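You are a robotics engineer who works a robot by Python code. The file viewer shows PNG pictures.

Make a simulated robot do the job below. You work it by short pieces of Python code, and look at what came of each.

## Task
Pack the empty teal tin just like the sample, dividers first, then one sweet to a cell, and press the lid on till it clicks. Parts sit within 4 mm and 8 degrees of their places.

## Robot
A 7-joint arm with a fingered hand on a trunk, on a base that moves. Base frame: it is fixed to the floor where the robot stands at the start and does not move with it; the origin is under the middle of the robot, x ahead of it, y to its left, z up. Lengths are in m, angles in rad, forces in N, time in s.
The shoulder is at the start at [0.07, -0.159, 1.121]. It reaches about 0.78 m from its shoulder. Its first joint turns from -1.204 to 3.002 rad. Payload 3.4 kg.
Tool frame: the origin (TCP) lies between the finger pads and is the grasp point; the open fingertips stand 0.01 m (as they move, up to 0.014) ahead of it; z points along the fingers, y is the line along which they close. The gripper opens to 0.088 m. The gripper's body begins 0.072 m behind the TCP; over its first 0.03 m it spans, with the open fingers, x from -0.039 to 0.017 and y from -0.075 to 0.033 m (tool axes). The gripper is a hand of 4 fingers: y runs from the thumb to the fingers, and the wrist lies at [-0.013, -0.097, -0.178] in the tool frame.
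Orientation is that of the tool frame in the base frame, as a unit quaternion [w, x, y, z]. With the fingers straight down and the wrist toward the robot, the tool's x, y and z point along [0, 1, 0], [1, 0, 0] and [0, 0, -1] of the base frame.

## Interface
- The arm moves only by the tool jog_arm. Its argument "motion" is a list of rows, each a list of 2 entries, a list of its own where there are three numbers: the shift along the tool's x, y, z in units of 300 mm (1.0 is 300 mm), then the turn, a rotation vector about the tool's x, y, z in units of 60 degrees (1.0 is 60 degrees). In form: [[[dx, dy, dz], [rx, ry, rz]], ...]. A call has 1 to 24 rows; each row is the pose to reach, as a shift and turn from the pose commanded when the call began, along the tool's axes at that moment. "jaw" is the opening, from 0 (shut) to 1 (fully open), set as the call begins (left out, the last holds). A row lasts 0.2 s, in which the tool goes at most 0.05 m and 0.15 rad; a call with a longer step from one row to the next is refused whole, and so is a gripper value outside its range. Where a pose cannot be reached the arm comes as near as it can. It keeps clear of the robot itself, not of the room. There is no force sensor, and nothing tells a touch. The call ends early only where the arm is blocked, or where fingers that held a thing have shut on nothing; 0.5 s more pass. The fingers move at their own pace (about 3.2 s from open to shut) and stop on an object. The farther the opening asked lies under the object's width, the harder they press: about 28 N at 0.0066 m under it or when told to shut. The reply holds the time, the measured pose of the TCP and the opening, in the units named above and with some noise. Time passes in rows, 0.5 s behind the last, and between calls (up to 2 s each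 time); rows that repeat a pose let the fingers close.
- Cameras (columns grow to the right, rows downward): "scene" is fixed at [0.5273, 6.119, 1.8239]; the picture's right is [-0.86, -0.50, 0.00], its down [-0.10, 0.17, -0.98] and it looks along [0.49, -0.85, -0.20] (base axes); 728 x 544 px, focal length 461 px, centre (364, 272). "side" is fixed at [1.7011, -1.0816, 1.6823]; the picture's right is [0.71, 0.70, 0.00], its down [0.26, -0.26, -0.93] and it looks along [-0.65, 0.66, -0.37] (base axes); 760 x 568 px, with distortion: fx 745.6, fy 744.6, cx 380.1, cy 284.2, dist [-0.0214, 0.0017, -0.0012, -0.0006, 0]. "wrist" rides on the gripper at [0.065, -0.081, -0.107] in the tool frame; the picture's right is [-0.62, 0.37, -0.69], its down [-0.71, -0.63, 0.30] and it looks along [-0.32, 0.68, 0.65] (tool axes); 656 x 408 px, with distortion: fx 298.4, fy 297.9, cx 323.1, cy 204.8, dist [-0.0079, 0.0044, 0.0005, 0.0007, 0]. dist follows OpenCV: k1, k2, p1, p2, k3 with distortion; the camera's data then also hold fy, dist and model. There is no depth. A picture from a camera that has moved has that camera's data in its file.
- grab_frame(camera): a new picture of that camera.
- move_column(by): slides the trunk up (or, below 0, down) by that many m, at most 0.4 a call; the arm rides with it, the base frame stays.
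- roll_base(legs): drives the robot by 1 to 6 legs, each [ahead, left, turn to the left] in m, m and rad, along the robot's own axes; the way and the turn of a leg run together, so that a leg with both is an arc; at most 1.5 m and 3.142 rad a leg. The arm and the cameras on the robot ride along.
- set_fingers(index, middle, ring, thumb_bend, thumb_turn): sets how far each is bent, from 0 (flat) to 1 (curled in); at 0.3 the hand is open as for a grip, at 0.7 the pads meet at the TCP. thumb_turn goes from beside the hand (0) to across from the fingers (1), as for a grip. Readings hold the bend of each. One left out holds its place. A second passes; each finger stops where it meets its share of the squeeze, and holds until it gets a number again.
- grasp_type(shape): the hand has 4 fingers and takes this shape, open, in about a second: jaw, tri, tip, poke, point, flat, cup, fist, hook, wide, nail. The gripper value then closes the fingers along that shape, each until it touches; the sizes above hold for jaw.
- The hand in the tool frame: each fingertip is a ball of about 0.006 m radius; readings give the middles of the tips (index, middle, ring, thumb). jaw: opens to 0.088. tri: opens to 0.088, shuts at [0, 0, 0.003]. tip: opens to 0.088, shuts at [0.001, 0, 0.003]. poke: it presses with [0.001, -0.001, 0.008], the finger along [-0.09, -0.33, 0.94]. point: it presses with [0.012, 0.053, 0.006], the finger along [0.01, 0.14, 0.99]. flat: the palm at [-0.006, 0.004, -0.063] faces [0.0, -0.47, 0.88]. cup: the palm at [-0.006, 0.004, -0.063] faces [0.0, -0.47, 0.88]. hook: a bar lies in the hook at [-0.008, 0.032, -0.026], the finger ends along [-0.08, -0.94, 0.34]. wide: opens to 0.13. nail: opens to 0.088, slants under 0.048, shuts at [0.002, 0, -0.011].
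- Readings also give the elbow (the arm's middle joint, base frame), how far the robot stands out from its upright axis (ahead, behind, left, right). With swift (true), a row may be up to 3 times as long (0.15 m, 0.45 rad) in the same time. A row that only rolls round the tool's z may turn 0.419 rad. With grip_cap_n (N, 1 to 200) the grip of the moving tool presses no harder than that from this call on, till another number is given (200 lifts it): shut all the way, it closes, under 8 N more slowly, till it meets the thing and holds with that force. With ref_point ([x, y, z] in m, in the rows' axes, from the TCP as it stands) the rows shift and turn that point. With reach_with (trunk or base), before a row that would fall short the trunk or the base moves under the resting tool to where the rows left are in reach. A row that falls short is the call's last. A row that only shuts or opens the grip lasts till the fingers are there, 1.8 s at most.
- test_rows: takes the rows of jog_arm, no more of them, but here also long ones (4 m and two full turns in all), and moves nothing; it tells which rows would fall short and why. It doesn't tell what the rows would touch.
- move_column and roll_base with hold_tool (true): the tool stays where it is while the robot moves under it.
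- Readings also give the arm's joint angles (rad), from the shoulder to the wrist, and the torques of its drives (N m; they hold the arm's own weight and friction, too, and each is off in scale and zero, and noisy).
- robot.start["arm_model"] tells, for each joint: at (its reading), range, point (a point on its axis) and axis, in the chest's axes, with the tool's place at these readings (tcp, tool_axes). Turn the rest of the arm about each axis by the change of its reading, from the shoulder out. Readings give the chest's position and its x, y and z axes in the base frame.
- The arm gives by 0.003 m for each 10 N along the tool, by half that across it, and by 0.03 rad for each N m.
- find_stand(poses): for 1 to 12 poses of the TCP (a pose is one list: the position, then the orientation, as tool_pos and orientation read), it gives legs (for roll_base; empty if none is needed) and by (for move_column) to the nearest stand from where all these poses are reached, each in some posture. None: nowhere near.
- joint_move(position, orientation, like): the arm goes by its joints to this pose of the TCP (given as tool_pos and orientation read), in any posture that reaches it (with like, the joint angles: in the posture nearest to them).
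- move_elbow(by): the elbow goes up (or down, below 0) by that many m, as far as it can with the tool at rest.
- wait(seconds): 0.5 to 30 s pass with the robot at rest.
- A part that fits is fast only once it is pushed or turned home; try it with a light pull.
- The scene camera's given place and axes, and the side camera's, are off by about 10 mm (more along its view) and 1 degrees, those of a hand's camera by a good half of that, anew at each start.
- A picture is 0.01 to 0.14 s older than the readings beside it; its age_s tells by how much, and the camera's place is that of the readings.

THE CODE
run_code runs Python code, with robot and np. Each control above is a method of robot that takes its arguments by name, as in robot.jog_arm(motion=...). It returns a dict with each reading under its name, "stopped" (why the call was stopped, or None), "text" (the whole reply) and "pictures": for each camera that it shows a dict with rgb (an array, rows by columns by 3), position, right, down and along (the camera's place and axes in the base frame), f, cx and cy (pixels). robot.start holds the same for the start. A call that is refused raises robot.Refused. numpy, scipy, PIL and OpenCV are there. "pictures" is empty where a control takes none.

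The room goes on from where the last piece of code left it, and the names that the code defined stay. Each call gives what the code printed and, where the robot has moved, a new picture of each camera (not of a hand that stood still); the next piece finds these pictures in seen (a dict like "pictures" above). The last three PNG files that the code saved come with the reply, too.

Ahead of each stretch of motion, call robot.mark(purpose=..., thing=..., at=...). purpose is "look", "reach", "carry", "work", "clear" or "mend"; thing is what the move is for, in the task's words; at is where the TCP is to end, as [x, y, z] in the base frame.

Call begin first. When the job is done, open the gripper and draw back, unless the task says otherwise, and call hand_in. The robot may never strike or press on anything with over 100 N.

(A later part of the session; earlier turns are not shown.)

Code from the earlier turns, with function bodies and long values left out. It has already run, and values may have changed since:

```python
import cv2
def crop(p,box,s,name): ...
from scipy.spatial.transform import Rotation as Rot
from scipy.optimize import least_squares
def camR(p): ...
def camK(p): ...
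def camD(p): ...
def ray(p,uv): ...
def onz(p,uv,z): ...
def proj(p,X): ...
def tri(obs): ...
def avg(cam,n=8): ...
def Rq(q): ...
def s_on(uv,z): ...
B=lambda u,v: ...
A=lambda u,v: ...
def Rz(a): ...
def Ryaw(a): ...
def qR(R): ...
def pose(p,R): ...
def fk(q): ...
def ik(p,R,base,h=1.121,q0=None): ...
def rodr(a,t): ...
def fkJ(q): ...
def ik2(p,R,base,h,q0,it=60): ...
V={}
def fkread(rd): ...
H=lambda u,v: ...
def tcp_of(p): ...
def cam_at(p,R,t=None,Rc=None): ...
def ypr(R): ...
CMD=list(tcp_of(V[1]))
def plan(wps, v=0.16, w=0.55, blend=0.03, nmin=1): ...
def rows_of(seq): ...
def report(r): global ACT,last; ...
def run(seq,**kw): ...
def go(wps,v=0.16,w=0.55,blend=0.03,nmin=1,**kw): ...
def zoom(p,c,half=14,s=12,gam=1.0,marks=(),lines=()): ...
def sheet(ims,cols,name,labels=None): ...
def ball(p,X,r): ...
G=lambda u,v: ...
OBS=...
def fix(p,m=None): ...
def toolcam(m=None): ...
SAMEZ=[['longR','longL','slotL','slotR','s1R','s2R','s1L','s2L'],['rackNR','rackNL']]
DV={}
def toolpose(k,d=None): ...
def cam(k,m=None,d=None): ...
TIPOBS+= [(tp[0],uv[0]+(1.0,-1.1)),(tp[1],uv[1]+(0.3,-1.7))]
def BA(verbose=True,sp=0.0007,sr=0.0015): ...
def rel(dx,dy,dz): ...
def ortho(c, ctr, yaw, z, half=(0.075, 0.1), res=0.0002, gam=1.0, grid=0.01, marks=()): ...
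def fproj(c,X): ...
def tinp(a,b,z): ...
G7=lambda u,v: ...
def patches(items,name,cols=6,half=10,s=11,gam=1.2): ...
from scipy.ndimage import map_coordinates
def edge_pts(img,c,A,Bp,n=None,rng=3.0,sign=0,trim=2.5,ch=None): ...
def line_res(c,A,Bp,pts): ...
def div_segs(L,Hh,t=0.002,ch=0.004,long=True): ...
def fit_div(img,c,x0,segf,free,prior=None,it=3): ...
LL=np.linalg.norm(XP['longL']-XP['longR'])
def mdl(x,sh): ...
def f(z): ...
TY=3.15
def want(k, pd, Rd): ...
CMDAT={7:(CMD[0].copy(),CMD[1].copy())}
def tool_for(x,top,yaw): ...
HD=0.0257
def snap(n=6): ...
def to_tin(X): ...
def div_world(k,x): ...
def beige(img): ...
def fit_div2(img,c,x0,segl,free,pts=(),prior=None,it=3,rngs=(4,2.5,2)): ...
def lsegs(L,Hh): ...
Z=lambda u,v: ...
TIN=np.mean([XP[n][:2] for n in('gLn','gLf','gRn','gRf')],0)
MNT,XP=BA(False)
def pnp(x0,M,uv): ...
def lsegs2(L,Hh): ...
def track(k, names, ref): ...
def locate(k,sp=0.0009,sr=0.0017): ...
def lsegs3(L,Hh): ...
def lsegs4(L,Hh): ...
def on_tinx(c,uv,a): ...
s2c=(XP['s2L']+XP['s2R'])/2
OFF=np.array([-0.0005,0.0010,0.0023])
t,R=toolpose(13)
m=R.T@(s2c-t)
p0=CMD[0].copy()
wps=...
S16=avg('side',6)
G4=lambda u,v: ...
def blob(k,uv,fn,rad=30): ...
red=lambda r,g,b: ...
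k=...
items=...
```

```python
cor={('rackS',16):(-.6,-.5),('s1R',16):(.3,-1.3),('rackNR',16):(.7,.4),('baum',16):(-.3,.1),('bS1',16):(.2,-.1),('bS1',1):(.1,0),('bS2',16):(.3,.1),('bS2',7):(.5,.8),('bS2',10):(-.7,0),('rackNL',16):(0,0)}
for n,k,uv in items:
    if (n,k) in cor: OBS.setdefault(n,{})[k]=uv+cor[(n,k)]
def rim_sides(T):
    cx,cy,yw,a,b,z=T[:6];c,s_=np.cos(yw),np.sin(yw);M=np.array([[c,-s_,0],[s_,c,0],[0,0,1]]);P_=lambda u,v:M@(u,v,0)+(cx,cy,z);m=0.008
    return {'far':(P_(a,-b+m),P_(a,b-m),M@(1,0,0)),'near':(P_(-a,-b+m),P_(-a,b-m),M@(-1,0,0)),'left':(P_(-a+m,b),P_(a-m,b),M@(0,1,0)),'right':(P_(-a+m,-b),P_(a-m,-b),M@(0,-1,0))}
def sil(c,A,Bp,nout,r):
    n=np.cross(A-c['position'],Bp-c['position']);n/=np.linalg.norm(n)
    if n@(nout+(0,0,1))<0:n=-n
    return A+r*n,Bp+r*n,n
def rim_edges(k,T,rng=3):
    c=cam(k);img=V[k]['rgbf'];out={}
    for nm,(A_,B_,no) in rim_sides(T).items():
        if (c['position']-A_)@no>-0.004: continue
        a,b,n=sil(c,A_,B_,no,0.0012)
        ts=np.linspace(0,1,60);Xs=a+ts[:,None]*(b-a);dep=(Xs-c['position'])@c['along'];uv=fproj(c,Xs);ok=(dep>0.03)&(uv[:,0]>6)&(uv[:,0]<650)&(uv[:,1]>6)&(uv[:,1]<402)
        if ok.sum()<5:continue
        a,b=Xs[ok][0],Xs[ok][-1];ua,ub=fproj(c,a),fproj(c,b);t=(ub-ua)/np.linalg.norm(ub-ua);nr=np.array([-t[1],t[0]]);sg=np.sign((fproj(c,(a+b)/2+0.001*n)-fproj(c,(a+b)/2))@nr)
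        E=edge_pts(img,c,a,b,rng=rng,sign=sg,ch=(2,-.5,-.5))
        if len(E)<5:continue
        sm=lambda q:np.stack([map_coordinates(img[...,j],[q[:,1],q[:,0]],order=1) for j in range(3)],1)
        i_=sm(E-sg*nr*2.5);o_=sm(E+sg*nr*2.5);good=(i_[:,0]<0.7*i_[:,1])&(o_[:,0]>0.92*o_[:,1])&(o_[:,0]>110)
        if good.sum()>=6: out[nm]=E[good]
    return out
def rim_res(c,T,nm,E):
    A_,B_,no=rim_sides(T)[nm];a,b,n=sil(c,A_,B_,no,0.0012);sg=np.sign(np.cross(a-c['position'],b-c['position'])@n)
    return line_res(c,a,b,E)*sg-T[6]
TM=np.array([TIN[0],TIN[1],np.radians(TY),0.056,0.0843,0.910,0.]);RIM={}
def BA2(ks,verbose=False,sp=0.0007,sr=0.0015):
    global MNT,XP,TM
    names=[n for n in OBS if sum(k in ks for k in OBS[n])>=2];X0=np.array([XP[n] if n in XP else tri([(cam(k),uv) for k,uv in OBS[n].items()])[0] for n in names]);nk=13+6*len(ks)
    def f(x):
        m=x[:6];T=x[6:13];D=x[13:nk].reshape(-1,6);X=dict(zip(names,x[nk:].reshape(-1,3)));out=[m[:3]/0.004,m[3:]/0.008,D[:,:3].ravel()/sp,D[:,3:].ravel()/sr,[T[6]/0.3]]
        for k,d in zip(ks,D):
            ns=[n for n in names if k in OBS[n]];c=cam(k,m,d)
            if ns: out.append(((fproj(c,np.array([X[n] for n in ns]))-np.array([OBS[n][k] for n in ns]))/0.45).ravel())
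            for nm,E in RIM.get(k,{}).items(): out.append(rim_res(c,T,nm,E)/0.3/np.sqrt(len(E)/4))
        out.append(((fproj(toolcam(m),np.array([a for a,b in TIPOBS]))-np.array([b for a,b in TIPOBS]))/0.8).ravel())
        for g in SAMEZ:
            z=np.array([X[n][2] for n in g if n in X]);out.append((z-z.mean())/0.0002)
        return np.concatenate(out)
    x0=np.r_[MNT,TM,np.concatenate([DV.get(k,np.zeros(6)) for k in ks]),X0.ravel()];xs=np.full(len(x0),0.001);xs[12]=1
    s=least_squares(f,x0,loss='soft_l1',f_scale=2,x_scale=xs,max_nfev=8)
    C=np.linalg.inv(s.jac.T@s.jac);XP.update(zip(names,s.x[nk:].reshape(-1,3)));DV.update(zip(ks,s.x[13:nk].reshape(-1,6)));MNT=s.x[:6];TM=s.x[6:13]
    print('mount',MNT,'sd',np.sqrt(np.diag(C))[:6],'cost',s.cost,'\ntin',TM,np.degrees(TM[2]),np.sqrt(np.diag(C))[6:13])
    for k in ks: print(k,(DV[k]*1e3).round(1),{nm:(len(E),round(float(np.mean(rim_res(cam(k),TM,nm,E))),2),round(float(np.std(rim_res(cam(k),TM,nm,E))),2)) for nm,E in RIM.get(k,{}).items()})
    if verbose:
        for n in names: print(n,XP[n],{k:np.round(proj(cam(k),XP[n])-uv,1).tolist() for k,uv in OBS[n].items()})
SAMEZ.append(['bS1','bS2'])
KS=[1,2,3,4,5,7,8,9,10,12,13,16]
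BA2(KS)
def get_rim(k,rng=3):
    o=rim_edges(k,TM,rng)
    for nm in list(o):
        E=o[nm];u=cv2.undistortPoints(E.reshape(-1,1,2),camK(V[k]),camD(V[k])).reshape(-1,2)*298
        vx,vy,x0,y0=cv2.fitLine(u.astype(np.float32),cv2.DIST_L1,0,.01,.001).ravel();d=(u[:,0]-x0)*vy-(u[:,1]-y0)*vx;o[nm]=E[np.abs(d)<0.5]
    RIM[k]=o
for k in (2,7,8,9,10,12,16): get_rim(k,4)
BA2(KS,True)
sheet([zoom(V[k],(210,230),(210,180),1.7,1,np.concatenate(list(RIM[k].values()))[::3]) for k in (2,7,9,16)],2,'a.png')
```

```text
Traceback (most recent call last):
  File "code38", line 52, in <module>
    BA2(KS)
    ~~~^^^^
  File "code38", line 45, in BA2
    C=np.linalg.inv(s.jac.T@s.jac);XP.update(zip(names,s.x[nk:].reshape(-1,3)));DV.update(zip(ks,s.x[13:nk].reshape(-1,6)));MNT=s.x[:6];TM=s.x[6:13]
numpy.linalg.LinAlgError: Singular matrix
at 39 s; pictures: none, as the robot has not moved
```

```python
def get_rim(k,rng=3):
    o=rim_edges(k,TM,rng)
    for nm in list(o):
        E=o[nm];u=cv2.undistortPoints(E.reshape(-1,1,2),camK(V[k]),camD(V[k])).reshape(-1,2)*298
        vx,vy,x0,y0=cv2.fitLine(u.astype(np.float32),cv2.DIST_L1,0,.01,.001).ravel();d=(u[:,0]-x0)*vy-(u[:,1]-y0)*vx;o[nm]=E[np.abs(d)<0.5]
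    RIM[k]=o
locate(16,0.003,0.005)
for k in (2,7,8,9,10,12,16): get_rim(k,4)
BA2(KS,True)
sheet([zoom(V[k],(210,230),(210,180),1.7,1,np.concatenate(list(RIM[k].values()))[::3]) for k in (2,7,9,16)],2,'a.png')
```

```text
DV [ 1.9 -0.2 -2.2 -2.8  9.5 -3.4] rms 1.0166201748367365 true-cmd [ 2.1  2.6 -0. ]
code38:46: RuntimeWarning: invalid value encountered in sqrt
  print('mount',MNT,'sd',np.sqrt(np.diag(C))[:6],'cost',s.cost,'\ntin',TM,np.degrees(TM[2]),np.sqrt(np.diag(C))[6:13])
mount [ 0.0002 -0.0019 -0.003   0.0069  0.0058 -0.0052] sd [0.0005 0.0007 0.0007 0.0017 0.0013 0.002 ] cost 425.3750072791174 
tin [0.499  0.3258 0.055  0.0562 0.0847 0.9109 0.5372] 3.150899644946484 [   nan    nan 0.0023    nan 0.0003 0.0007 0.3622]
1 [-0.3  0.7  0.3  0.9  0.   1. ] {}
2 [-0.1 -0.9 -0.3 -1.2 -0.6 -0.4] {'far': (86, -1.21, 0.28), 'left': (75, -0.46, 0.08), 'right': (63, -1.0, 0.23)}
3 [ 0.2  0.1  0.4  0.3 -0.3  0.4] {}
4 [-0.1  0.7  0.1  0.1  0.7 -2. ] {}
5 [ 0.3 -0.5 -0.1  0.5 -0.1  1.1] {}
7 [ 0.6  0.5  0.2 -1.  -0.1 -0.6] {'far': (31, -0.95, 0.53), 'left': (79, -0.74, 0.21), 'right': (27, -0.65, 0.07)}
8 [-0.4 -0.8 -0.  -0.4  0.7  0.1] {'far': (55, -0.79, 0.49), 'left': (70, -0.11, 0.38), 'right': (27, -0.69, 0.19)}
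9 [-0.1  0.4 -0.7  1.4 -0.3  0.3] {'far': (63, -0.75, 0.31), 'left': (91, -0.2, 0.33), 'right': (37, -0.73, 0.2)}
10 [-0.2  0.3 -1.1  0.7 -0.5 -2. ] {'far': (60, -0.63, 0.36), 'right': (34, -1.11, 0.19)}
12 [-0.5  0.4 -0.1 -0.3  0.2 -1.1] {'far': (68, -0.73, 0.4), 'left': (82, 0.4, 0.07), 'right': (38, -0.81, 0.07)}
13 [ 0.4 -0.2 -0.8 -0.9 -0.2  2.8] {}
16 [ 1.8 -0.2 -2.2 -2.8  9.5 -3.4] {'far': (16, 0.68, 0.08), 'right': (8, -1.43, 0.32)}
rackNR [0.6119 0.2734 0.8665] {1: [0.1, 0.3], 2: [-0.1, -0.4], 16: [-0.3, 1.2]}
rackNL [0.6051 0.3911 0.8664] {2: [0.4, 0.1], 3: [0.8, -0.2], 4: [-0.3, 0.0], 7: [0.7, 0.3], 5: [-0.1, 0.5], 16: [-0.5, -0.5]}
rackS [0.6127 0.3845 0.8702] {2: [0.1, -0.1], 3: [0.0, -0.1], 4: [-0.0, 0.1], 7: [0.7, 0.2], 13: [0.0, 0.1], 16: [0.6, -0.6]}
longR [0.6979 0.2556 0.8951] {1: [0.1, -0.3], 3: [0.3, 0.1], 4: [0.5, 0.2], 5: [0.7, 0.1]}
longL [0.6893 0.4184 0.8951] {2: [0.0, -0.0], 3: [0.1, 0.0], 4: [0.4, -0.3], 5: [0.3, -0.4]}
slotL [0.6908 0.3653 0.8951] {2: [-0.2, -0.6], 3: [1.0, -0.2], 4: [0.3, 0.3]}
slotR [0.6942 0.31   0.895 ] {1: [0.1, -0.7], 2: [0.5, -0.0], 3: [0.3, 0.3]}
s1R [0.6253 0.2804 0.8951] {1: [0.0, -0.4], 2: [0.2, 0.3], 13: [0.8, -0.4], 16: [-1.1, -2.3]}
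s2R [0.6603 0.2817 0.8953] {1: [-0.2, 0.1], 2: [0.2, 0.3], 4: [0.7, 0.3], 5: [0.4, -0.1]}
s1L [0.6189 0.3863 0.8952] {2: [-0.0, -0.4], 3: [-0.3, 0.8], 4: [0.2, 0.0], 7: [0.9, -0.3], 5: [0.2, 0.1], 8: [-0.3, -0.1], 9: [0.3, -0.5], 10: [1.7, 0.6], 11: [0.8, 0.1], 12: [1.1, -0.5], 13: [0.1, 0.2]}
s2L [0.6549 0.3885 0.8952] {2: [-0.1, -0.2], 3: [0.2, 0.4], 4: [0.2, -0.4], 7: [0.5, 0.1], 5: [0.4, -0.0], 13: [-0.1, -0.4]}
gC [0.6139 0.4883 0.8679] {2: [0.0, 0.7], 3: [-0.0, -0.4], 7: [-0.1, 0.5], 8: [0.9, -0.9], 9: [0.5, -0.5]}
gS [0.6036 0.4967 0.8696] {2: [-0.1, -0.0], 3: [0.0, -0.2], 7: [0.2, 0.1], 8: [0.6, -0.6]}
sB [0.7547 0.4411 0.8625] {2: [0.1, -0.2], 3: [0.0, -0.3], 4: [0.0, -0.0], 7: [0.3, -0.6], 5: [0.5, -0.4], 8: [0.1, 0.6], 9: [0.8, -0.2], 10: [0.4, -0.3], 11: [0.3, 0.1], 12: [0.5, -0.3], 13: [0.4, -0.3]}
sW [0.7717 0.4664 0.9272] {2: [0.2, -0.1], 3: [0.2, -0.2]}
sG [0.8217 0.4704 0.9526] {2: [-0.2, -0.3], 3: [0.5, -0.0]}
sFR [0.8406 0.4434 0.9762] {2: [0.9, 0.1], 3: [-0.1, -0.3]}
baum [0.5451 0.1606 0.8928] {1: [0.0, -0.2], 2: [0.2, 0.2], 7: [0.7, 0.6], 8: [1.2, -0.4], 9: [0.2, 0.3], 10: [0.5, -0.1], 11: [0.3, -0.3], 12: [0.3, -0.5], 16: [1.5, 0.2]}
gLn [0.4895 0.404  0.8925] {2: [-0.2, -0.1], 7: [0.5, -0.2], 8: [0.6, 0.2], 9: [0.8, -0.0], 10: [0.3, -0.6], 11: [-0.2, -0.4], 12: [-0.3, -1.3]}
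gLf [0.4992 0.4046 0.8925] {2: [-0.0, 0.1], 7: [0.4, 0.1]}
gRn [0.4982 0.2479 0.8924] {2: [-0.1, 0.1], 7: [0.6, -0.0], 8: [0.8, 0.5], 9: [1.2, 0.0], 11: [1.5, 0.2], 12: [1.8, -0.2]}
gRf [0.5078 0.248  0.8925] {2: [0.2, 0.1], 7: [0.6, 0.4]}
jam [0.5656 0.0866 0.8887] {1: [0.9, -0.3], 7: [0.4, 0.0], 16: [0.6, 0.3], 9: [0.7, 0.1]}
bS1 [0.5684 0.2372 0.8688] {16: [0.3, -0.1], 1: [0.3, -0.2]}
bS2 [0.5585 0.4223 0.8686] {16: [-1.2, 1.0], 7: [0.7, 0.2], 10: [1.1, 0.0]}
at 39 s; pictures: a.png
```

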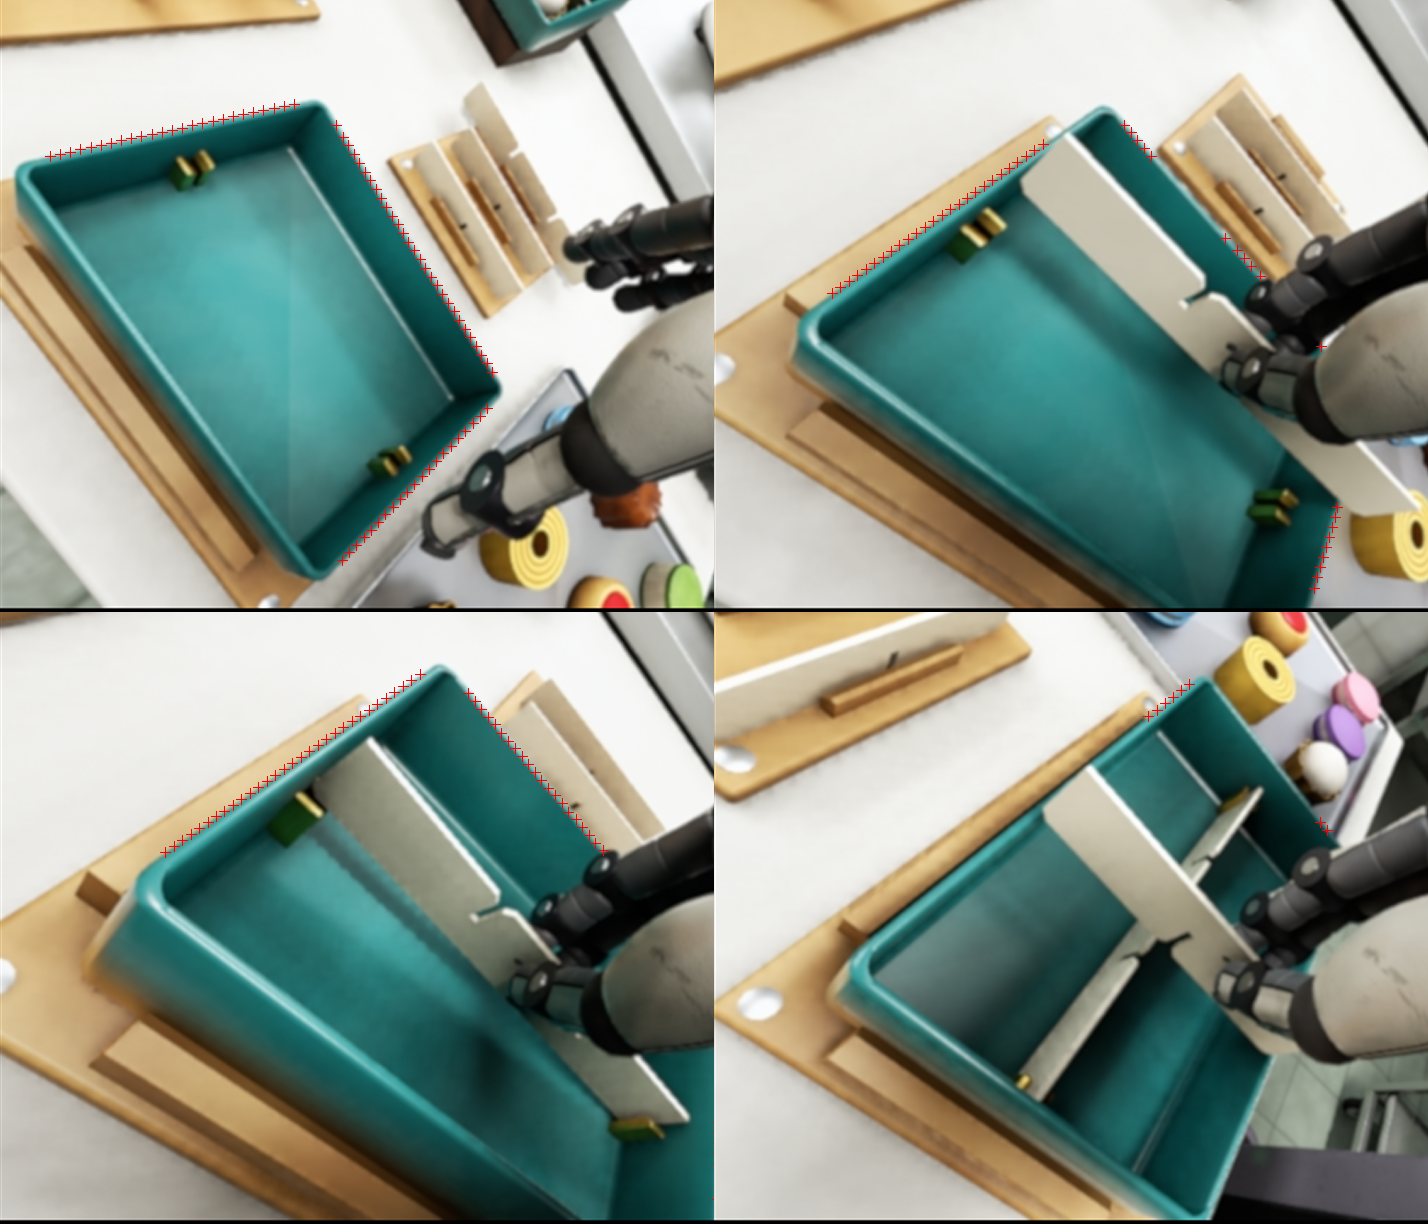

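```python
def rim_edges(k,T,rng=3):
    c=cam(k);img=V[k]['rgbf'];out={}
    for nm,(A_,B_,no) in rim_sides(T).items():
        if (c['position']-A_)@no>-0.004: continue
        a,b,n=sil(c,A_,B_,no,0.0012)
        ts=np.linspace(0,1,60);Xs=a+ts[:,None]*(b-a);dep=(Xs-c['position'])@c['along'];uv=fproj(c,Xs);ok=(dep>0.03)&(uv[:,0]>6)&(uv[:,0]<650)&(uv[:,1]>6)&(uv[:,1]<402)
        if ok.sum()<5:continue
        a,b=Xs[ok][0],Xs[ok][-1];ua,ub=fproj(c,a),fproj(c,b);t=(ub-ua)/np.linalg.norm(ub-ua);nr=np.array([-t[1],t[0]]);sg=np.sign((fproj(c,(a+b)/2+0.001*n)-fproj(c,(a+b)/2))@nr)
        E=edge_pts(img,c,a,b,rng=rng,sign=sg,ch=(2,-.5,-.5))
        if len(E)<5:continue
        sm=lambda q:np.stack([map_coordinates(img[...,j],[q[:,1],q[:,0]],order=1) for j in range(3)],1)
        i_=sm(E-sg*nr*2.5);o_=sm(E+sg*nr*2.5);good=(i_[:,0]<0.7*i_[:,1])&(o_[:,0]>0.85*o_[:,1])&(o_[:,0]>85)
        if good.sum()>=6: out[nm]=E[good]
    return out
def gn(f,x0,xs,it=8,c=2.0):
    x=np.array(x0,float)
    for i in range(it):
        r=f(x);J=np.array([(f(x+np.eye(len(x))[j]*xs[j]*1e-3)-r)/1e-3 for j in range(len(x))]).T;dx=np.zeros(len(x))
        for _ in range(8):
            w=1/np.sqrt(1+((r+J@dx)/c)**2);Hs=J.T@(J*w[:,None])+1e-6*np.eye(len(x));dx=-np.linalg.solve(Hs,J.T@(w*r))
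        x+=dx*xs
        if np.abs(dx).max()<0.03:break
    return x,np.sqrt(np.diag(np.linalg.inv(Hs)))*xs,f(x)
def BA2(ks,verbose=False,sp=0.0007,sr=0.0015):
    global MNT,XP,TM,TIN,TY
    names=[n for n in OBS if sum(k in ks for k in OBS[n])>=2];X0=np.array([XP[n] if n in XP else tri([(cam(k),uv) for k,uv in OBS[n].items()])[0] for n in names]);nk=13+6*len(ks)
    def f(x):
        m=x[:6];T=x[6:13];D=x[13:nk].reshape(-1,6);X=dict(zip(names,x[nk:].reshape(-1,3)));out=[m[:3]/0.004,m[3:]/0.008,D[:,:3].ravel()/sp,D[:,3:].ravel()/sr,[T[6]/0.3]]
        gl=(X['gLn']+X['gLf'])/2;gr=(X['gRn']+X['gRf'])/2;out+=[((gl+gr)[:2]/2-T[:2])/0.0002,[((gl-gr)[:2]@(np.cos(T[2]),np.sin(T[2])))/0.0004]]
        for k,d in zip(ks,D):
            ns=[n for n in names if k in OBS[n]];c=cam(k,m,d)
            if ns: out.append(((fproj(c,np.array([X[n] for n in ns]))-np.array([OBS[n][k] for n in ns]))/0.45).ravel())
            for nm,E in RIM.get(k,{}).items(): out.append(rim_res(c,T,nm,E)/0.3/np.sqrt(len(E)/4))
        out.append(((fproj(toolcam(m),np.array([a for a,b in TIPOBS]))-np.array([b for a,b in TIPOBS]))/0.8).ravel())
        for g in SAMEZ:
            z=np.array([X[n][2] for n in g if n in X]);out.append((z-z.mean())/0.0002)
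        return np.concatenate(out)
    x0=np.r_[MNT,TM,np.concatenate([DV.get(k,np.zeros(6)) for k in ks]),X0.ravel()];xs=np.full(len(x0),0.001);xs[12]=1
    x,sd,r=gn(f,x0,xs,4)
    XP.update(zip(names,x[nk:].reshape(-1,3)));DV.update(zip(ks,x[13:nk].reshape(-1,6)));MNT=x[:6];TM=x[6:13];TIN=TM[:2].copy();TY=np.degrees(TM[2])
    print('mount',MNT,'sd',sd[:6],'cost',r@r/2,'\ntin',TM,TY,sd[6:13])
    for k in ks: print(k,(DV[k]*1e3).round(1),{nm:(len(E),round(float(np.mean(rim_res(cam(k),TM,nm,E))),2),round(float(np.std(rim_res(cam(k),TM,nm,E))),2)) for nm,E in RIM.get(k,{}).items()})
    if verbose:
        for n in names: print(n,XP[n],{k:np.round(proj(cam(k),XP[n])-uv,1).tolist() for k,uv in OBS[n].items() if k in ks})
for k in (2,7,8,9,10,12,16): get_rim(k,4)
BA2(KS,True)
```

```text
mount [ 0.0004 -0.0019 -0.0036  0.0076  0.0058 -0.0039] sd [0.0004 0.0005 0.0005 0.0014 0.0011 0.0019] cost 163.8958980373508 
tin [ 0.4984  0.3259  0.0605  0.0574  0.085   0.912  -1.1034] 3.466772034262996 [0.0005 0.0004 0.0021 0.0002 0.0002 0.0005 0.3069]
1 [-0.1  0.6  0.2  0.4 -0.3  2.3] {}
2 [ 0.2 -0.9 -0.2 -1.3 -0.6  0.2] {'far': (85, -0.34, 0.22), 'left': (75, 0.06, 0.18), 'right': (64, 0.11, 0.1)}
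3 [ 0.3  0.1  0.5  0.  -0.5  0.1] {}
4 [-0.2  0.6  0.5  0.1  0.7 -2.1] {}
5 [ 0.1 -0.6  0.1  0.3  0.2  0.8] {}
7 [ 0.8  0.6  0.3 -0.8  0.  -1.2] {'far': (33, -0.21, 0.44), 'left': (79, -0.1, 0.1), 'right': (27, 0.1, 0.1)}
8 [-0.3 -0.9  0.   0.3  0.3 -0.4] {'far': (53, 0.13, 0.54), 'left': (70, 0.01, 0.13), 'right': (32, -0.05, 0.34)}
9 [ 0.1  0.5 -0.7  1.4 -1.4 -0.4] {'far': (63, -0.02, 0.25), 'left': (91, -0.02, 0.08), 'right': (39, 0.1, 0.23)}
10 [-0.2  0.1 -0.9  0.7 -0.5 -1.3] {'far': (59, 0.16, 0.31), 'right': (35, -0.07, 0.17)}
12 [-0.2  0.4 -0.1  0.3 -0.1  0.1] {'far': (68, 0.11, 0.37), 'left': (80, 0.04, 0.04), 'right': (40, -0.01, 0.13)}
13 [-0.3 -0.4  0.1 -0.6  0.3  0.7] {}
16 [-0.1 -0.1 -0.1  1.7 -0.   1.7] {'far': (22, 0.08, 0.88), 'near': (33, 0.08, 0.21), 'right': (34, -0.28, 0.38)}
rackNR [0.6118 0.2726 0.8675] {1: [0.3, 0.4], 2: [0.4, 0.1], 16: [-0.6, 1.5]}
rackNL [0.6049 0.3911 0.8671] {2: [0.2, -0.1], 3: [0.5, -0.2], 4: [-0.3, 0.0], 7: [0.4, 0.2], 5: [-0.1, 0.5], 16: [-0.4, -0.7]}
rackS [0.6126 0.3846 0.8705] {2: [-0.3, -0.1], 3: [-0.2, -0.2], 4: [-0.1, -0.2], 7: [0.2, 0.3], 13: [0.2, -0.3], 16: [0.4, -0.0]}
longR [0.6977 0.2553 0.8953] {1: [-0.0, -0.2], 3: [0.0, 0.1], 4: [0.0, 0.1], 5: [0.1, -0.1]}
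longL [0.6893 0.4184 0.8954] {2: [-0.1, 0.0], 3: [-0.1, -0.0], 4: [0.1, -0.0], 5: [-0.0, 0.0]}
slotL [0.6908 0.3652 0.8954] {2: [-0.4, -0.5], 3: [0.8, -0.3], 4: [-0.1, 0.5]}
slotR [0.6941 0.3098 0.8953] {1: [-0.0, -0.7], 2: [0.3, 0.1], 3: [0.1, 0.2]}
s1R [0.6245 0.2796 0.8955] {1: [-0.5, 0.1], 2: [-0.1, 1.2], 13: [0.3, 0.1], 16: [-1.5, 0.1]}
s2R [0.6601 0.2814 0.8955] {1: [-0.3, 0.2], 2: [-0.0, 0.5], 4: [0.2, 0.2], 5: [-0.3, -0.4]}
s1L [0.6189 0.3863 0.8953] {2: [-0.4, -0.3], 3: [-0.6, 0.7], 4: [0.1, -0.2], 7: [0.3, -0.1], 5: [0.0, -0.2], 8: [-1.0, -0.1], 9: [-0.3, -0.3], 10: [1.0, 0.7], 12: [0.5, -0.2], 13: [0.0, 0.2]}
s2L [0.655  0.3884 0.8954] {2: [-0.3, -0.1], 3: [0.0, 0.4], 4: [0.1, -0.3], 7: [0.1, 0.2], 5: [0.2, 0.1], 13: [-0.4, -0.1]}
gC [0.614  0.4882 0.8681] {2: [-0.1, 0.8], 3: [0.1, -0.2], 7: [-0.5, 0.7], 8: [0.5, -0.7], 9: [-0.0, -0.2]}
gS [0.6037 0.4967 0.8699] {2: [-0.2, 0.1], 3: [0.1, -0.0], 7: [-0.2, 0.3], 8: [0.2, -0.4]}
sB [0.7551 0.441  0.8625] {2: [-0.0, -0.1], 3: [-0.1, -0.4], 4: [-0.1, 0.3], 7: [-0.1, -0.6], 5: [0.3, -0.1], 8: [-0.4, 0.6], 9: [0.2, -0.1], 10: [0.1, -0.2], 12: [0.2, 0.1], 13: [-0.2, 0.1]}
sW [0.7717 0.4661 0.9274] {2: [0.1, 0.0], 3: [-0.1, -0.0]}
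sG [0.8217 0.4701 0.9528] {2: [-0.3, -0.1], 3: [0.2, 0.1]}
sFR [0.8406 0.4431 0.9764] {2: [0.8, 0.2], 3: [-0.5, -0.2]}
baum [0.5452 0.1603 0.8929] {1: [0.0, 0.0], 2: [-0.1, 0.4], 7: [0.3, 0.5], 8: [0.8, -0.7], 9: [-0.2, 0.2], 10: [-0.2, -0.3], 12: [-0.2, -0.2], 16: [-0.2, 0.5]}
gLn [0.4897 0.404  0.8926] {2: [-0.3, 0.3], 7: [0.3, 0.3], 8: [0.2, 0.5], 9: [0.5, 0.7], 10: [-0.3, -0.5], 12: [-0.9, -0.7]}
gLf [0.4995 0.4048 0.8925] {2: [-0.2, 0.1], 7: [-0.1, 0.3]}
gRn [0.4983 0.2479 0.8922] {2: [-0.6, 0.1], 7: [-0.1, -0.2], 8: [-0.0, 0.1], 9: [0.4, -0.1], 12: [0.7, -0.1]}
gRf [0.5081 0.2479 0.8924] {2: [-0.0, 0.0], 7: [0.2, 0.1]}
jam [0.5653 0.0865 0.8889] {1: [0.3, -0.2], 7: [0.1, -0.0], 16: [-0.3, 1.1], 9: [0.4, 0.0]}
bS1 [0.5679 0.2365 0.8699] {16: [-0.0, 0.0], 1: [0.0, 0.0]}
bS2 [0.5572 0.4223 0.8699] {16: [-0.1, -0.0], 7: [-0.5, 0.5], 10: [0.4, -0.2]}
at 39 s; pictures: none, as the robot has not moved
```

```python
tc=toolcam();TY=3.3;TIN=np.array([0.4986,0.3260])
LS=0.1072
def ssegs(L,Hh):
    y=-0.001;h=L/2;ch=0.004
    return [((h,y,0),(-0.012,y,0),1),((h,y,0),(h,y,Hh-ch),'b'),((h-ch,y,Hh),(0.014,y,Hh),'b'),((-0.006,y,Hh),(-h+ch,y,Hh),'b')]
sl=G4(720,721)+(0.6,-0.4)
xs0=pnp(np.r_[0.019,0,-0.005,0,0,0,LS,0.0257],[(LS/2,-.001,0),(LS/2,-.001,0.0225),(0,-.001,0.0128),(-LS/2,-.001,0.0225)],[G4(540,427),G4(462,496),sl,G4(860,931)]);print(xs0)
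xs,E,Ls=fit_div2(V[16]['rgbf'],tc,xs0,ssegs,[0,1,2,3,4,5],[((0,-.001,0.0128),sl),((-LS/2,-.001,0.0225),G4(860,931))],rngs=(3,2,2));print(xs)
print(to_tin(div_world(16,xs)))
c=cam(16)
print('long end',to_tin(onz(c,G4(846,461),0.8985)),'slotL',to_tin(onz(c,G4(637,752)+(-2.5,2),0.8955)),'slotR',to_tin(onz(c,G4(760,587)+(-1.5,0),0.8955)),'left top',to_tin(onz(c,G4(460,1005),0.8985)))
def div_poly(L,slots,top,Hh=0.0257):
    h=L/2;P_=[(h,0)]
    if top:
        for s in slots:P_+=[(s+.0045,0),(s+.0015,.003),(s+.0015,.0128),(s-.0015,.0128),(s-.0015,.003),(s-.0045,0)]
    P_+=[(-h,0),(-h,Hh-.003),(-h+.003,Hh)]
    if not top:P_+=[(-.0045,Hh),(-.0015,Hh-.003),(-.0015,.0128),(.0015,.0128),(.0015,Hh-.003),(.0045,Hh)]
    P_+=[(h-.003,Hh),(h,Hh-.003),(h,0)];return np.array(P_)
def held_poly(x):
    p=div_poly(x[6],[],False);return fproj(tc,np.c_[p[:,0],0*p[:,0]-.001,p[:,1]]@Rot.from_rotvec(x[3:6]).as_matrix().T+x[:3])
def long_poly(c,a=0.001,b=-0.0005): return fproj(c,np.array([tinp(a,b+u,0.8985-v) for u,v in div_poly(LL,[.0277,-.0277],True)]))
zoom(V[16],(260,235),(95,110),6,0.9,[],[held_poly(xs),long_poly(c)]).save('a.png')
```

```text
[ 0.018   0.003  -0.0029  0.1214  0.0338  0.0335  0.1072  0.0257]
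res [(68, -0.0, 0.14), (13, 0.01, 0.06), (34, -0.04, 0.05), (33, 0.04, 0.11)] [array([-0.9, -0.1]), array([ 1.6, -0.1])] sd [0.0001 0.0003 0.0004 0.0045 0.0059 0.0044]
[ 0.0186  0.0025 -0.0034  0.099   0.0186  0.0379  0.1072  0.0257]
[[ 0.0551  0.0239  0.944 ]
 [-0.052   0.0286  0.9424]
 [ 0.0556  0.0265  0.9184]
 [-0.0515  0.0311  0.9168]]
long end [ 0.0005 -0.0838  0.8985] slotL [-0.0007  0.0257  0.8955] slotR [-0.0009 -0.0297  0.8955] left top [-0.0011  0.0781  0.8985]
at 39 s; pictures: a.png
```

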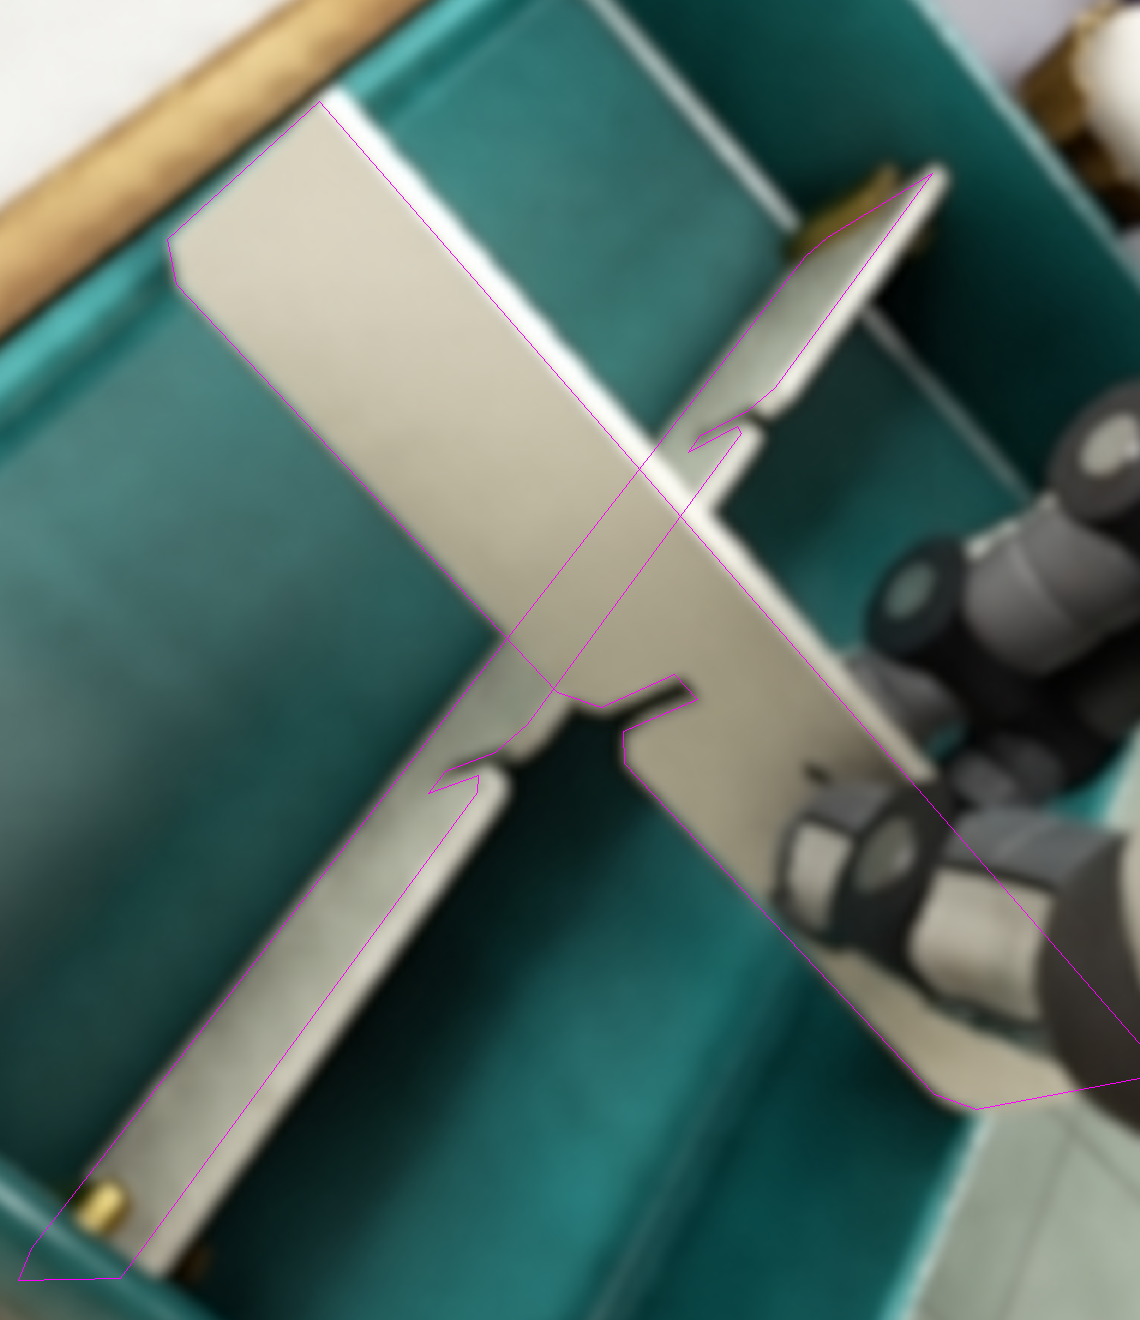

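```python
xd=xs.copy();xd[:3]+=np.array([0.0,-0.0005,-0.0006]);xd[3:6]=(0.10,0.02,0.036)
SL=0.0267
w1=want(16,*tool_for(xd,tinp(-0.0003,SL,0.916+HD),TY-90));w2=want(16,*tool_for(xd,tinp(-0.0003,SL,0.8995+HD),TY-90));print((w1[0]-CMD[0])*1e3,ypr(w1[1]))
go([w1,w2],v=0.03,w=0.22,blend=0.002)
k=snap();S17=avg('side',4)
def locate2(k,ref,names,sp=0.0008,sr=0.0017):
    track(k,names,ref);locate(k);get_rim(k,2.5)
    ns=[n for n in OBS if k in OBS[n] and n in XP];X=np.array([XP[n] for n in ns]);U=np.array([OBS[n][k] for n in ns])
    def f(d):
        c=cam(k,None,d);return np.concatenate([d[:3]/sp,d[3:]/sr,(fproj(c,X)-U).ravel()/0.5]+[rim_res(c,TM,nm,E)/0.3/np.sqrt(len(E)/4) for nm,E in RIM[k].items()])
    DV[k],sd,r=gn(f,DV[k],np.full(6,1e-3));print('DV',(DV[k]*1e3).round(1),'true-cmd',((toolpose(k)[0]-CMDAT[k][0])*1e3).round(1),{nm:(len(E),round(float(np.mean(rim_res(cam(k),TM,nm,E))),2)) for nm,E in RIM[k].items()})
N16=['rackS','rackNR','baum','bS1','bS2','rackNL','jam']
locate2(k,16,N16+['s1R'])
xs17,E,Ls=fit_div2(V[k]['rgbf'],tc,xs,ssegs,[0,1,2,3,4,5],[((0,-.001,0.0128),sl),((-LS/2,-.001,0.0225),G4(860,931))],rngs=(3,2,2));print(xs17)
print(to_tin(div_world(k,xs17)))
zoom(V[k],(260,225),(105,115),5.5,0.9,[],[held_poly(xs17),long_poly(cam(k),0.0007,-0.001)]).save('a.png');crop(S17,(370,250,490,340),9,'b.png')
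```

```text
[-1.8943 -1.31   -1.8871] [-84.5112   0.5918  -5.9133]
stopped None | act [0.4793 0.3519 0.9211] [-84.35   0.49  -5.7 ] | act-cmd mm [1.3 2.2 1.7] | w 0.0 bend [0.7, 0.71, 1.0, 0.69, 1.0]
  q [2.012, -0.07, 0.869, 1.384, 2.005, 1.738, -0.325] tau [12.27, 2.14, 2.95, -3.62, -0.44, 0.25, 0.05] chest [0.0204, 0.2684, 1.1205] 
  tips [[0.008, 0.0038, 0.0039], [-0.0061, 0.003, 0.0028], [-0.0214, -0.0032, -0.0564], [0.0012, -0.0062, 0.0013]]
view 17
rackNR 1.0 [-1.4 -0.8]; baum 0.98 [-1.  -0.2]; bS1 0.81 [-2.  -1.2]; bS2 0.99 [-3.4 -0.4]; jam 0.76 [-0.8  0.2]; s1R 0.98 [-2.  -0.4]; 
DV [-0.6 -0.5 -0.2 -0.3  1.   0.2] rms 0.6116239748823866 true-cmd [0.7 1.6 1.5]
DV [-0.5 -0.4  0.4 -0.4  2.3  0.3] true-cmd [0.8 1.7 2.2] {'far': (115, -0.02), 'near': (17, 0.0), 'right': (47, -0.12)}
res [(18, 0.12, 0.52), (12, -0.05, 0.49), (16, 0.27, 0.93)] [array([-1.1,  1.2]), array([-1.3,  0.3])] sd [0.0002 0.0008 0.001  0.0105 0.0106 0.0097]
[ 0.0185 -0.0009 -0.006   0.0157  0.0743  0.0309  0.1072  0.0257]
[[ 0.0538  0.0297  0.93  ]
 [-0.0533  0.028   0.924 ]
 [ 0.0552  0.0276  0.9044]
 [-0.0518  0.0259  0.8984]]
at 42 s; pictures: scene, wrist, side, a.png, b.png
```

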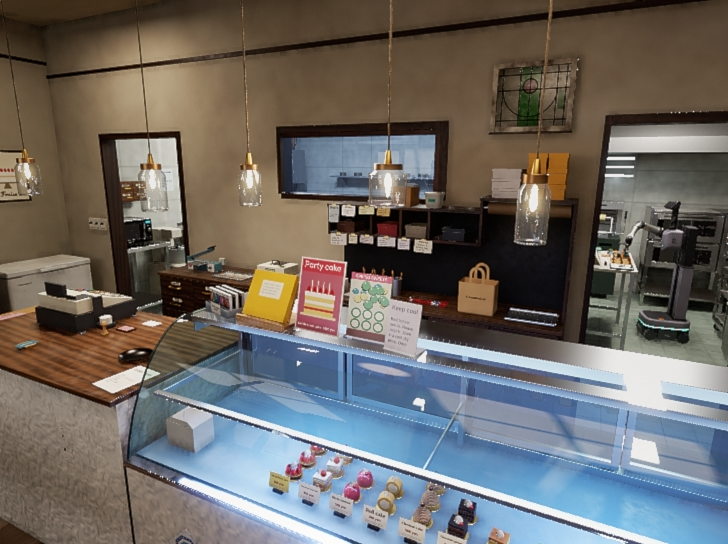

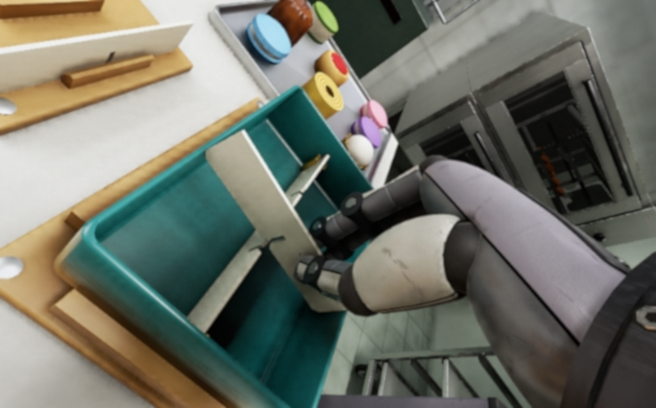

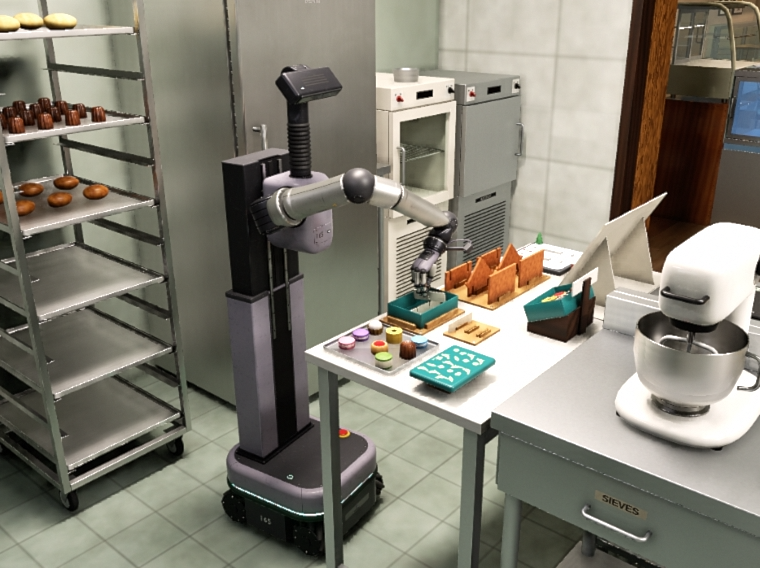

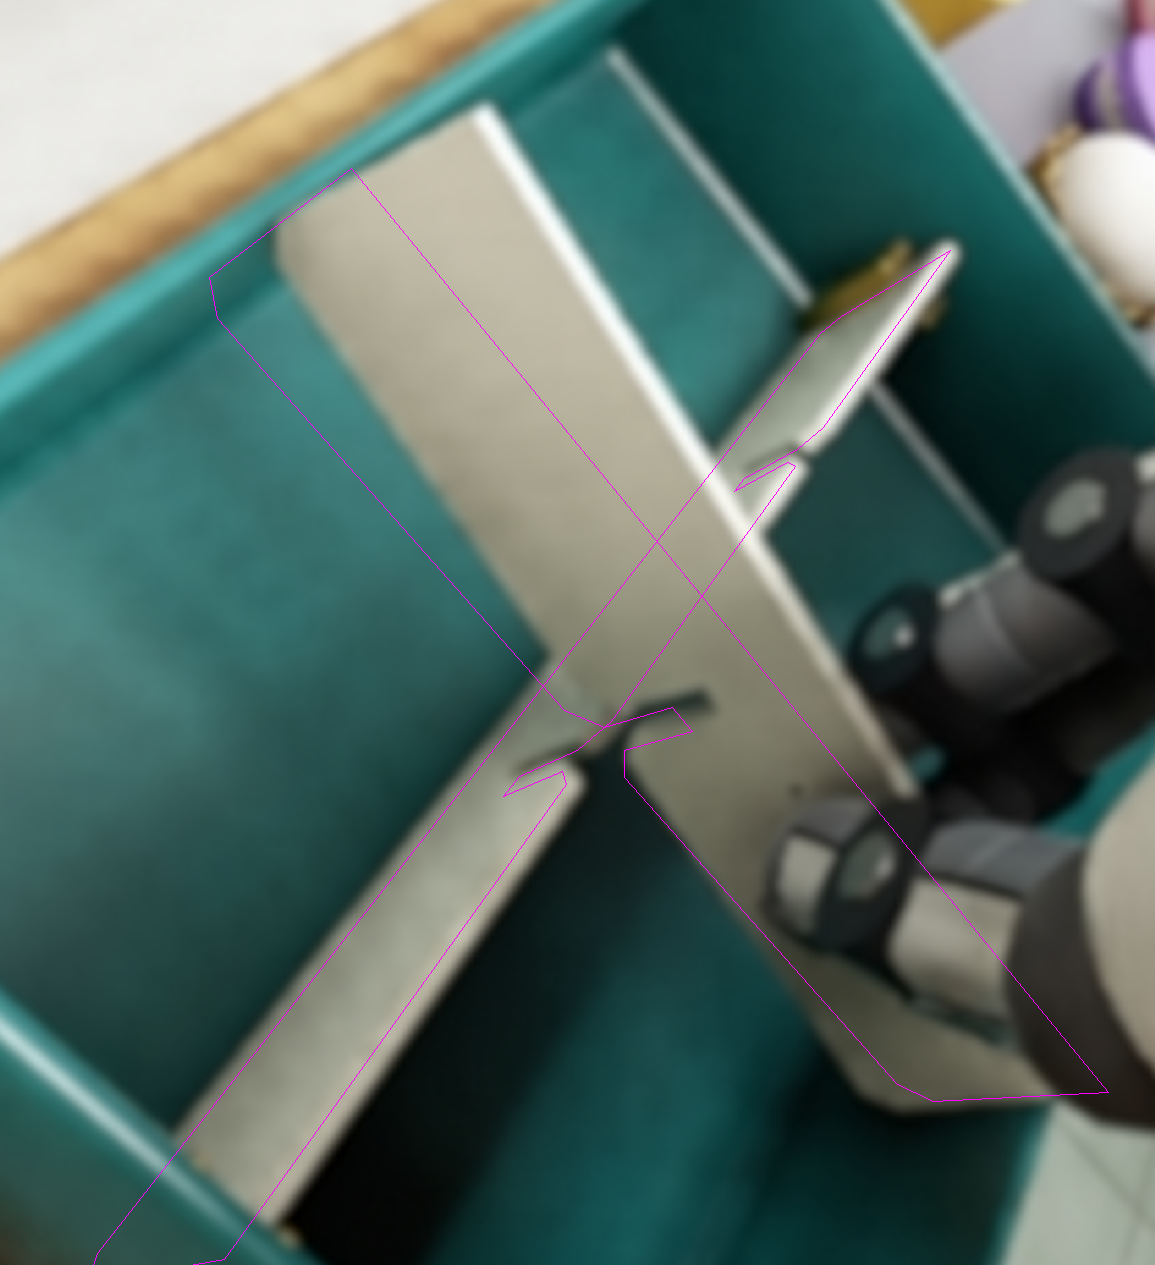

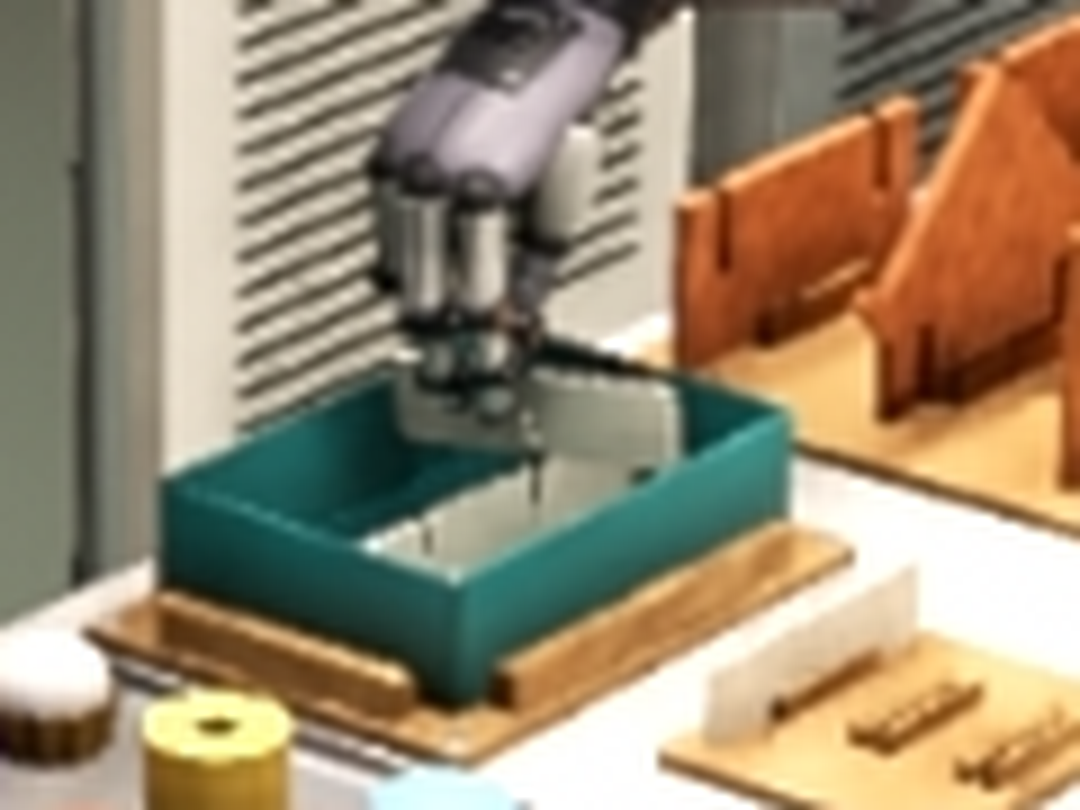

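```python
Z2=lambda u,v:np.array((155+u/5.5,110+v/5.5))
def fit_short(k,TL,CL,SLt,CR,x0=None):
    M=[(LS/2,-.001,0),(LS/2,-.001,0.0225),(0,-.001,0.0128),(-LS/2,-.001,0.0225)];U=[TL,CL,SLt,CR];ok=[i for i in range(4) if U[i] is not None]
    x=pnp(xs if x0 is None else x0,[M[i] for i in ok],[U[i] for i in ok])
    x,E,Ls=fit_div2(V[k]['rgbf'],tc,x,ssegs,[0,1,2,3,4,5],[(M[i],U[i]) for i in ok],rngs=(3,2,2));print(x);print(to_tin(div_world(k,x)));return x
xs17=fit_short(17,Z2(472,112),Z2(274,219),Z2(712,699),Z2(902,1115))
zoom(V[17],(260,225),(105,115),5.5,0.9,[],[held_poly(xs17),long_poly(cam(17),0.0007,-0.001)]).save('a.png')
ortho(cam(17),TIN,TY,0.9115,gam=0.8).save('b.png')
```

```text
res [(69, 0.02, 0.05), (16, 0.04, 0.09), (35, -0.02, 0.04), (32, -0.0, 0.11)] [array([-0.8, -0.1]), array([ 0.6, -0.3]), array([-0.7,  0.5]), array([ 0. , -0.1])] sd [0.0001 0.0005 0.0005 0.007  0.0055 0.0047]
[ 0.017   0.0024 -0.0077  0.1375  0.1697  0.0776  0.1072  0.0257]
[[ 0.0518  0.0239  0.9371]
 [-0.0541  0.0275  0.921 ]
 [ 0.0557  0.025   0.9118]
 [-0.0502  0.0285  0.8956]]
at 42 s; pictures: a.png, b.png
```

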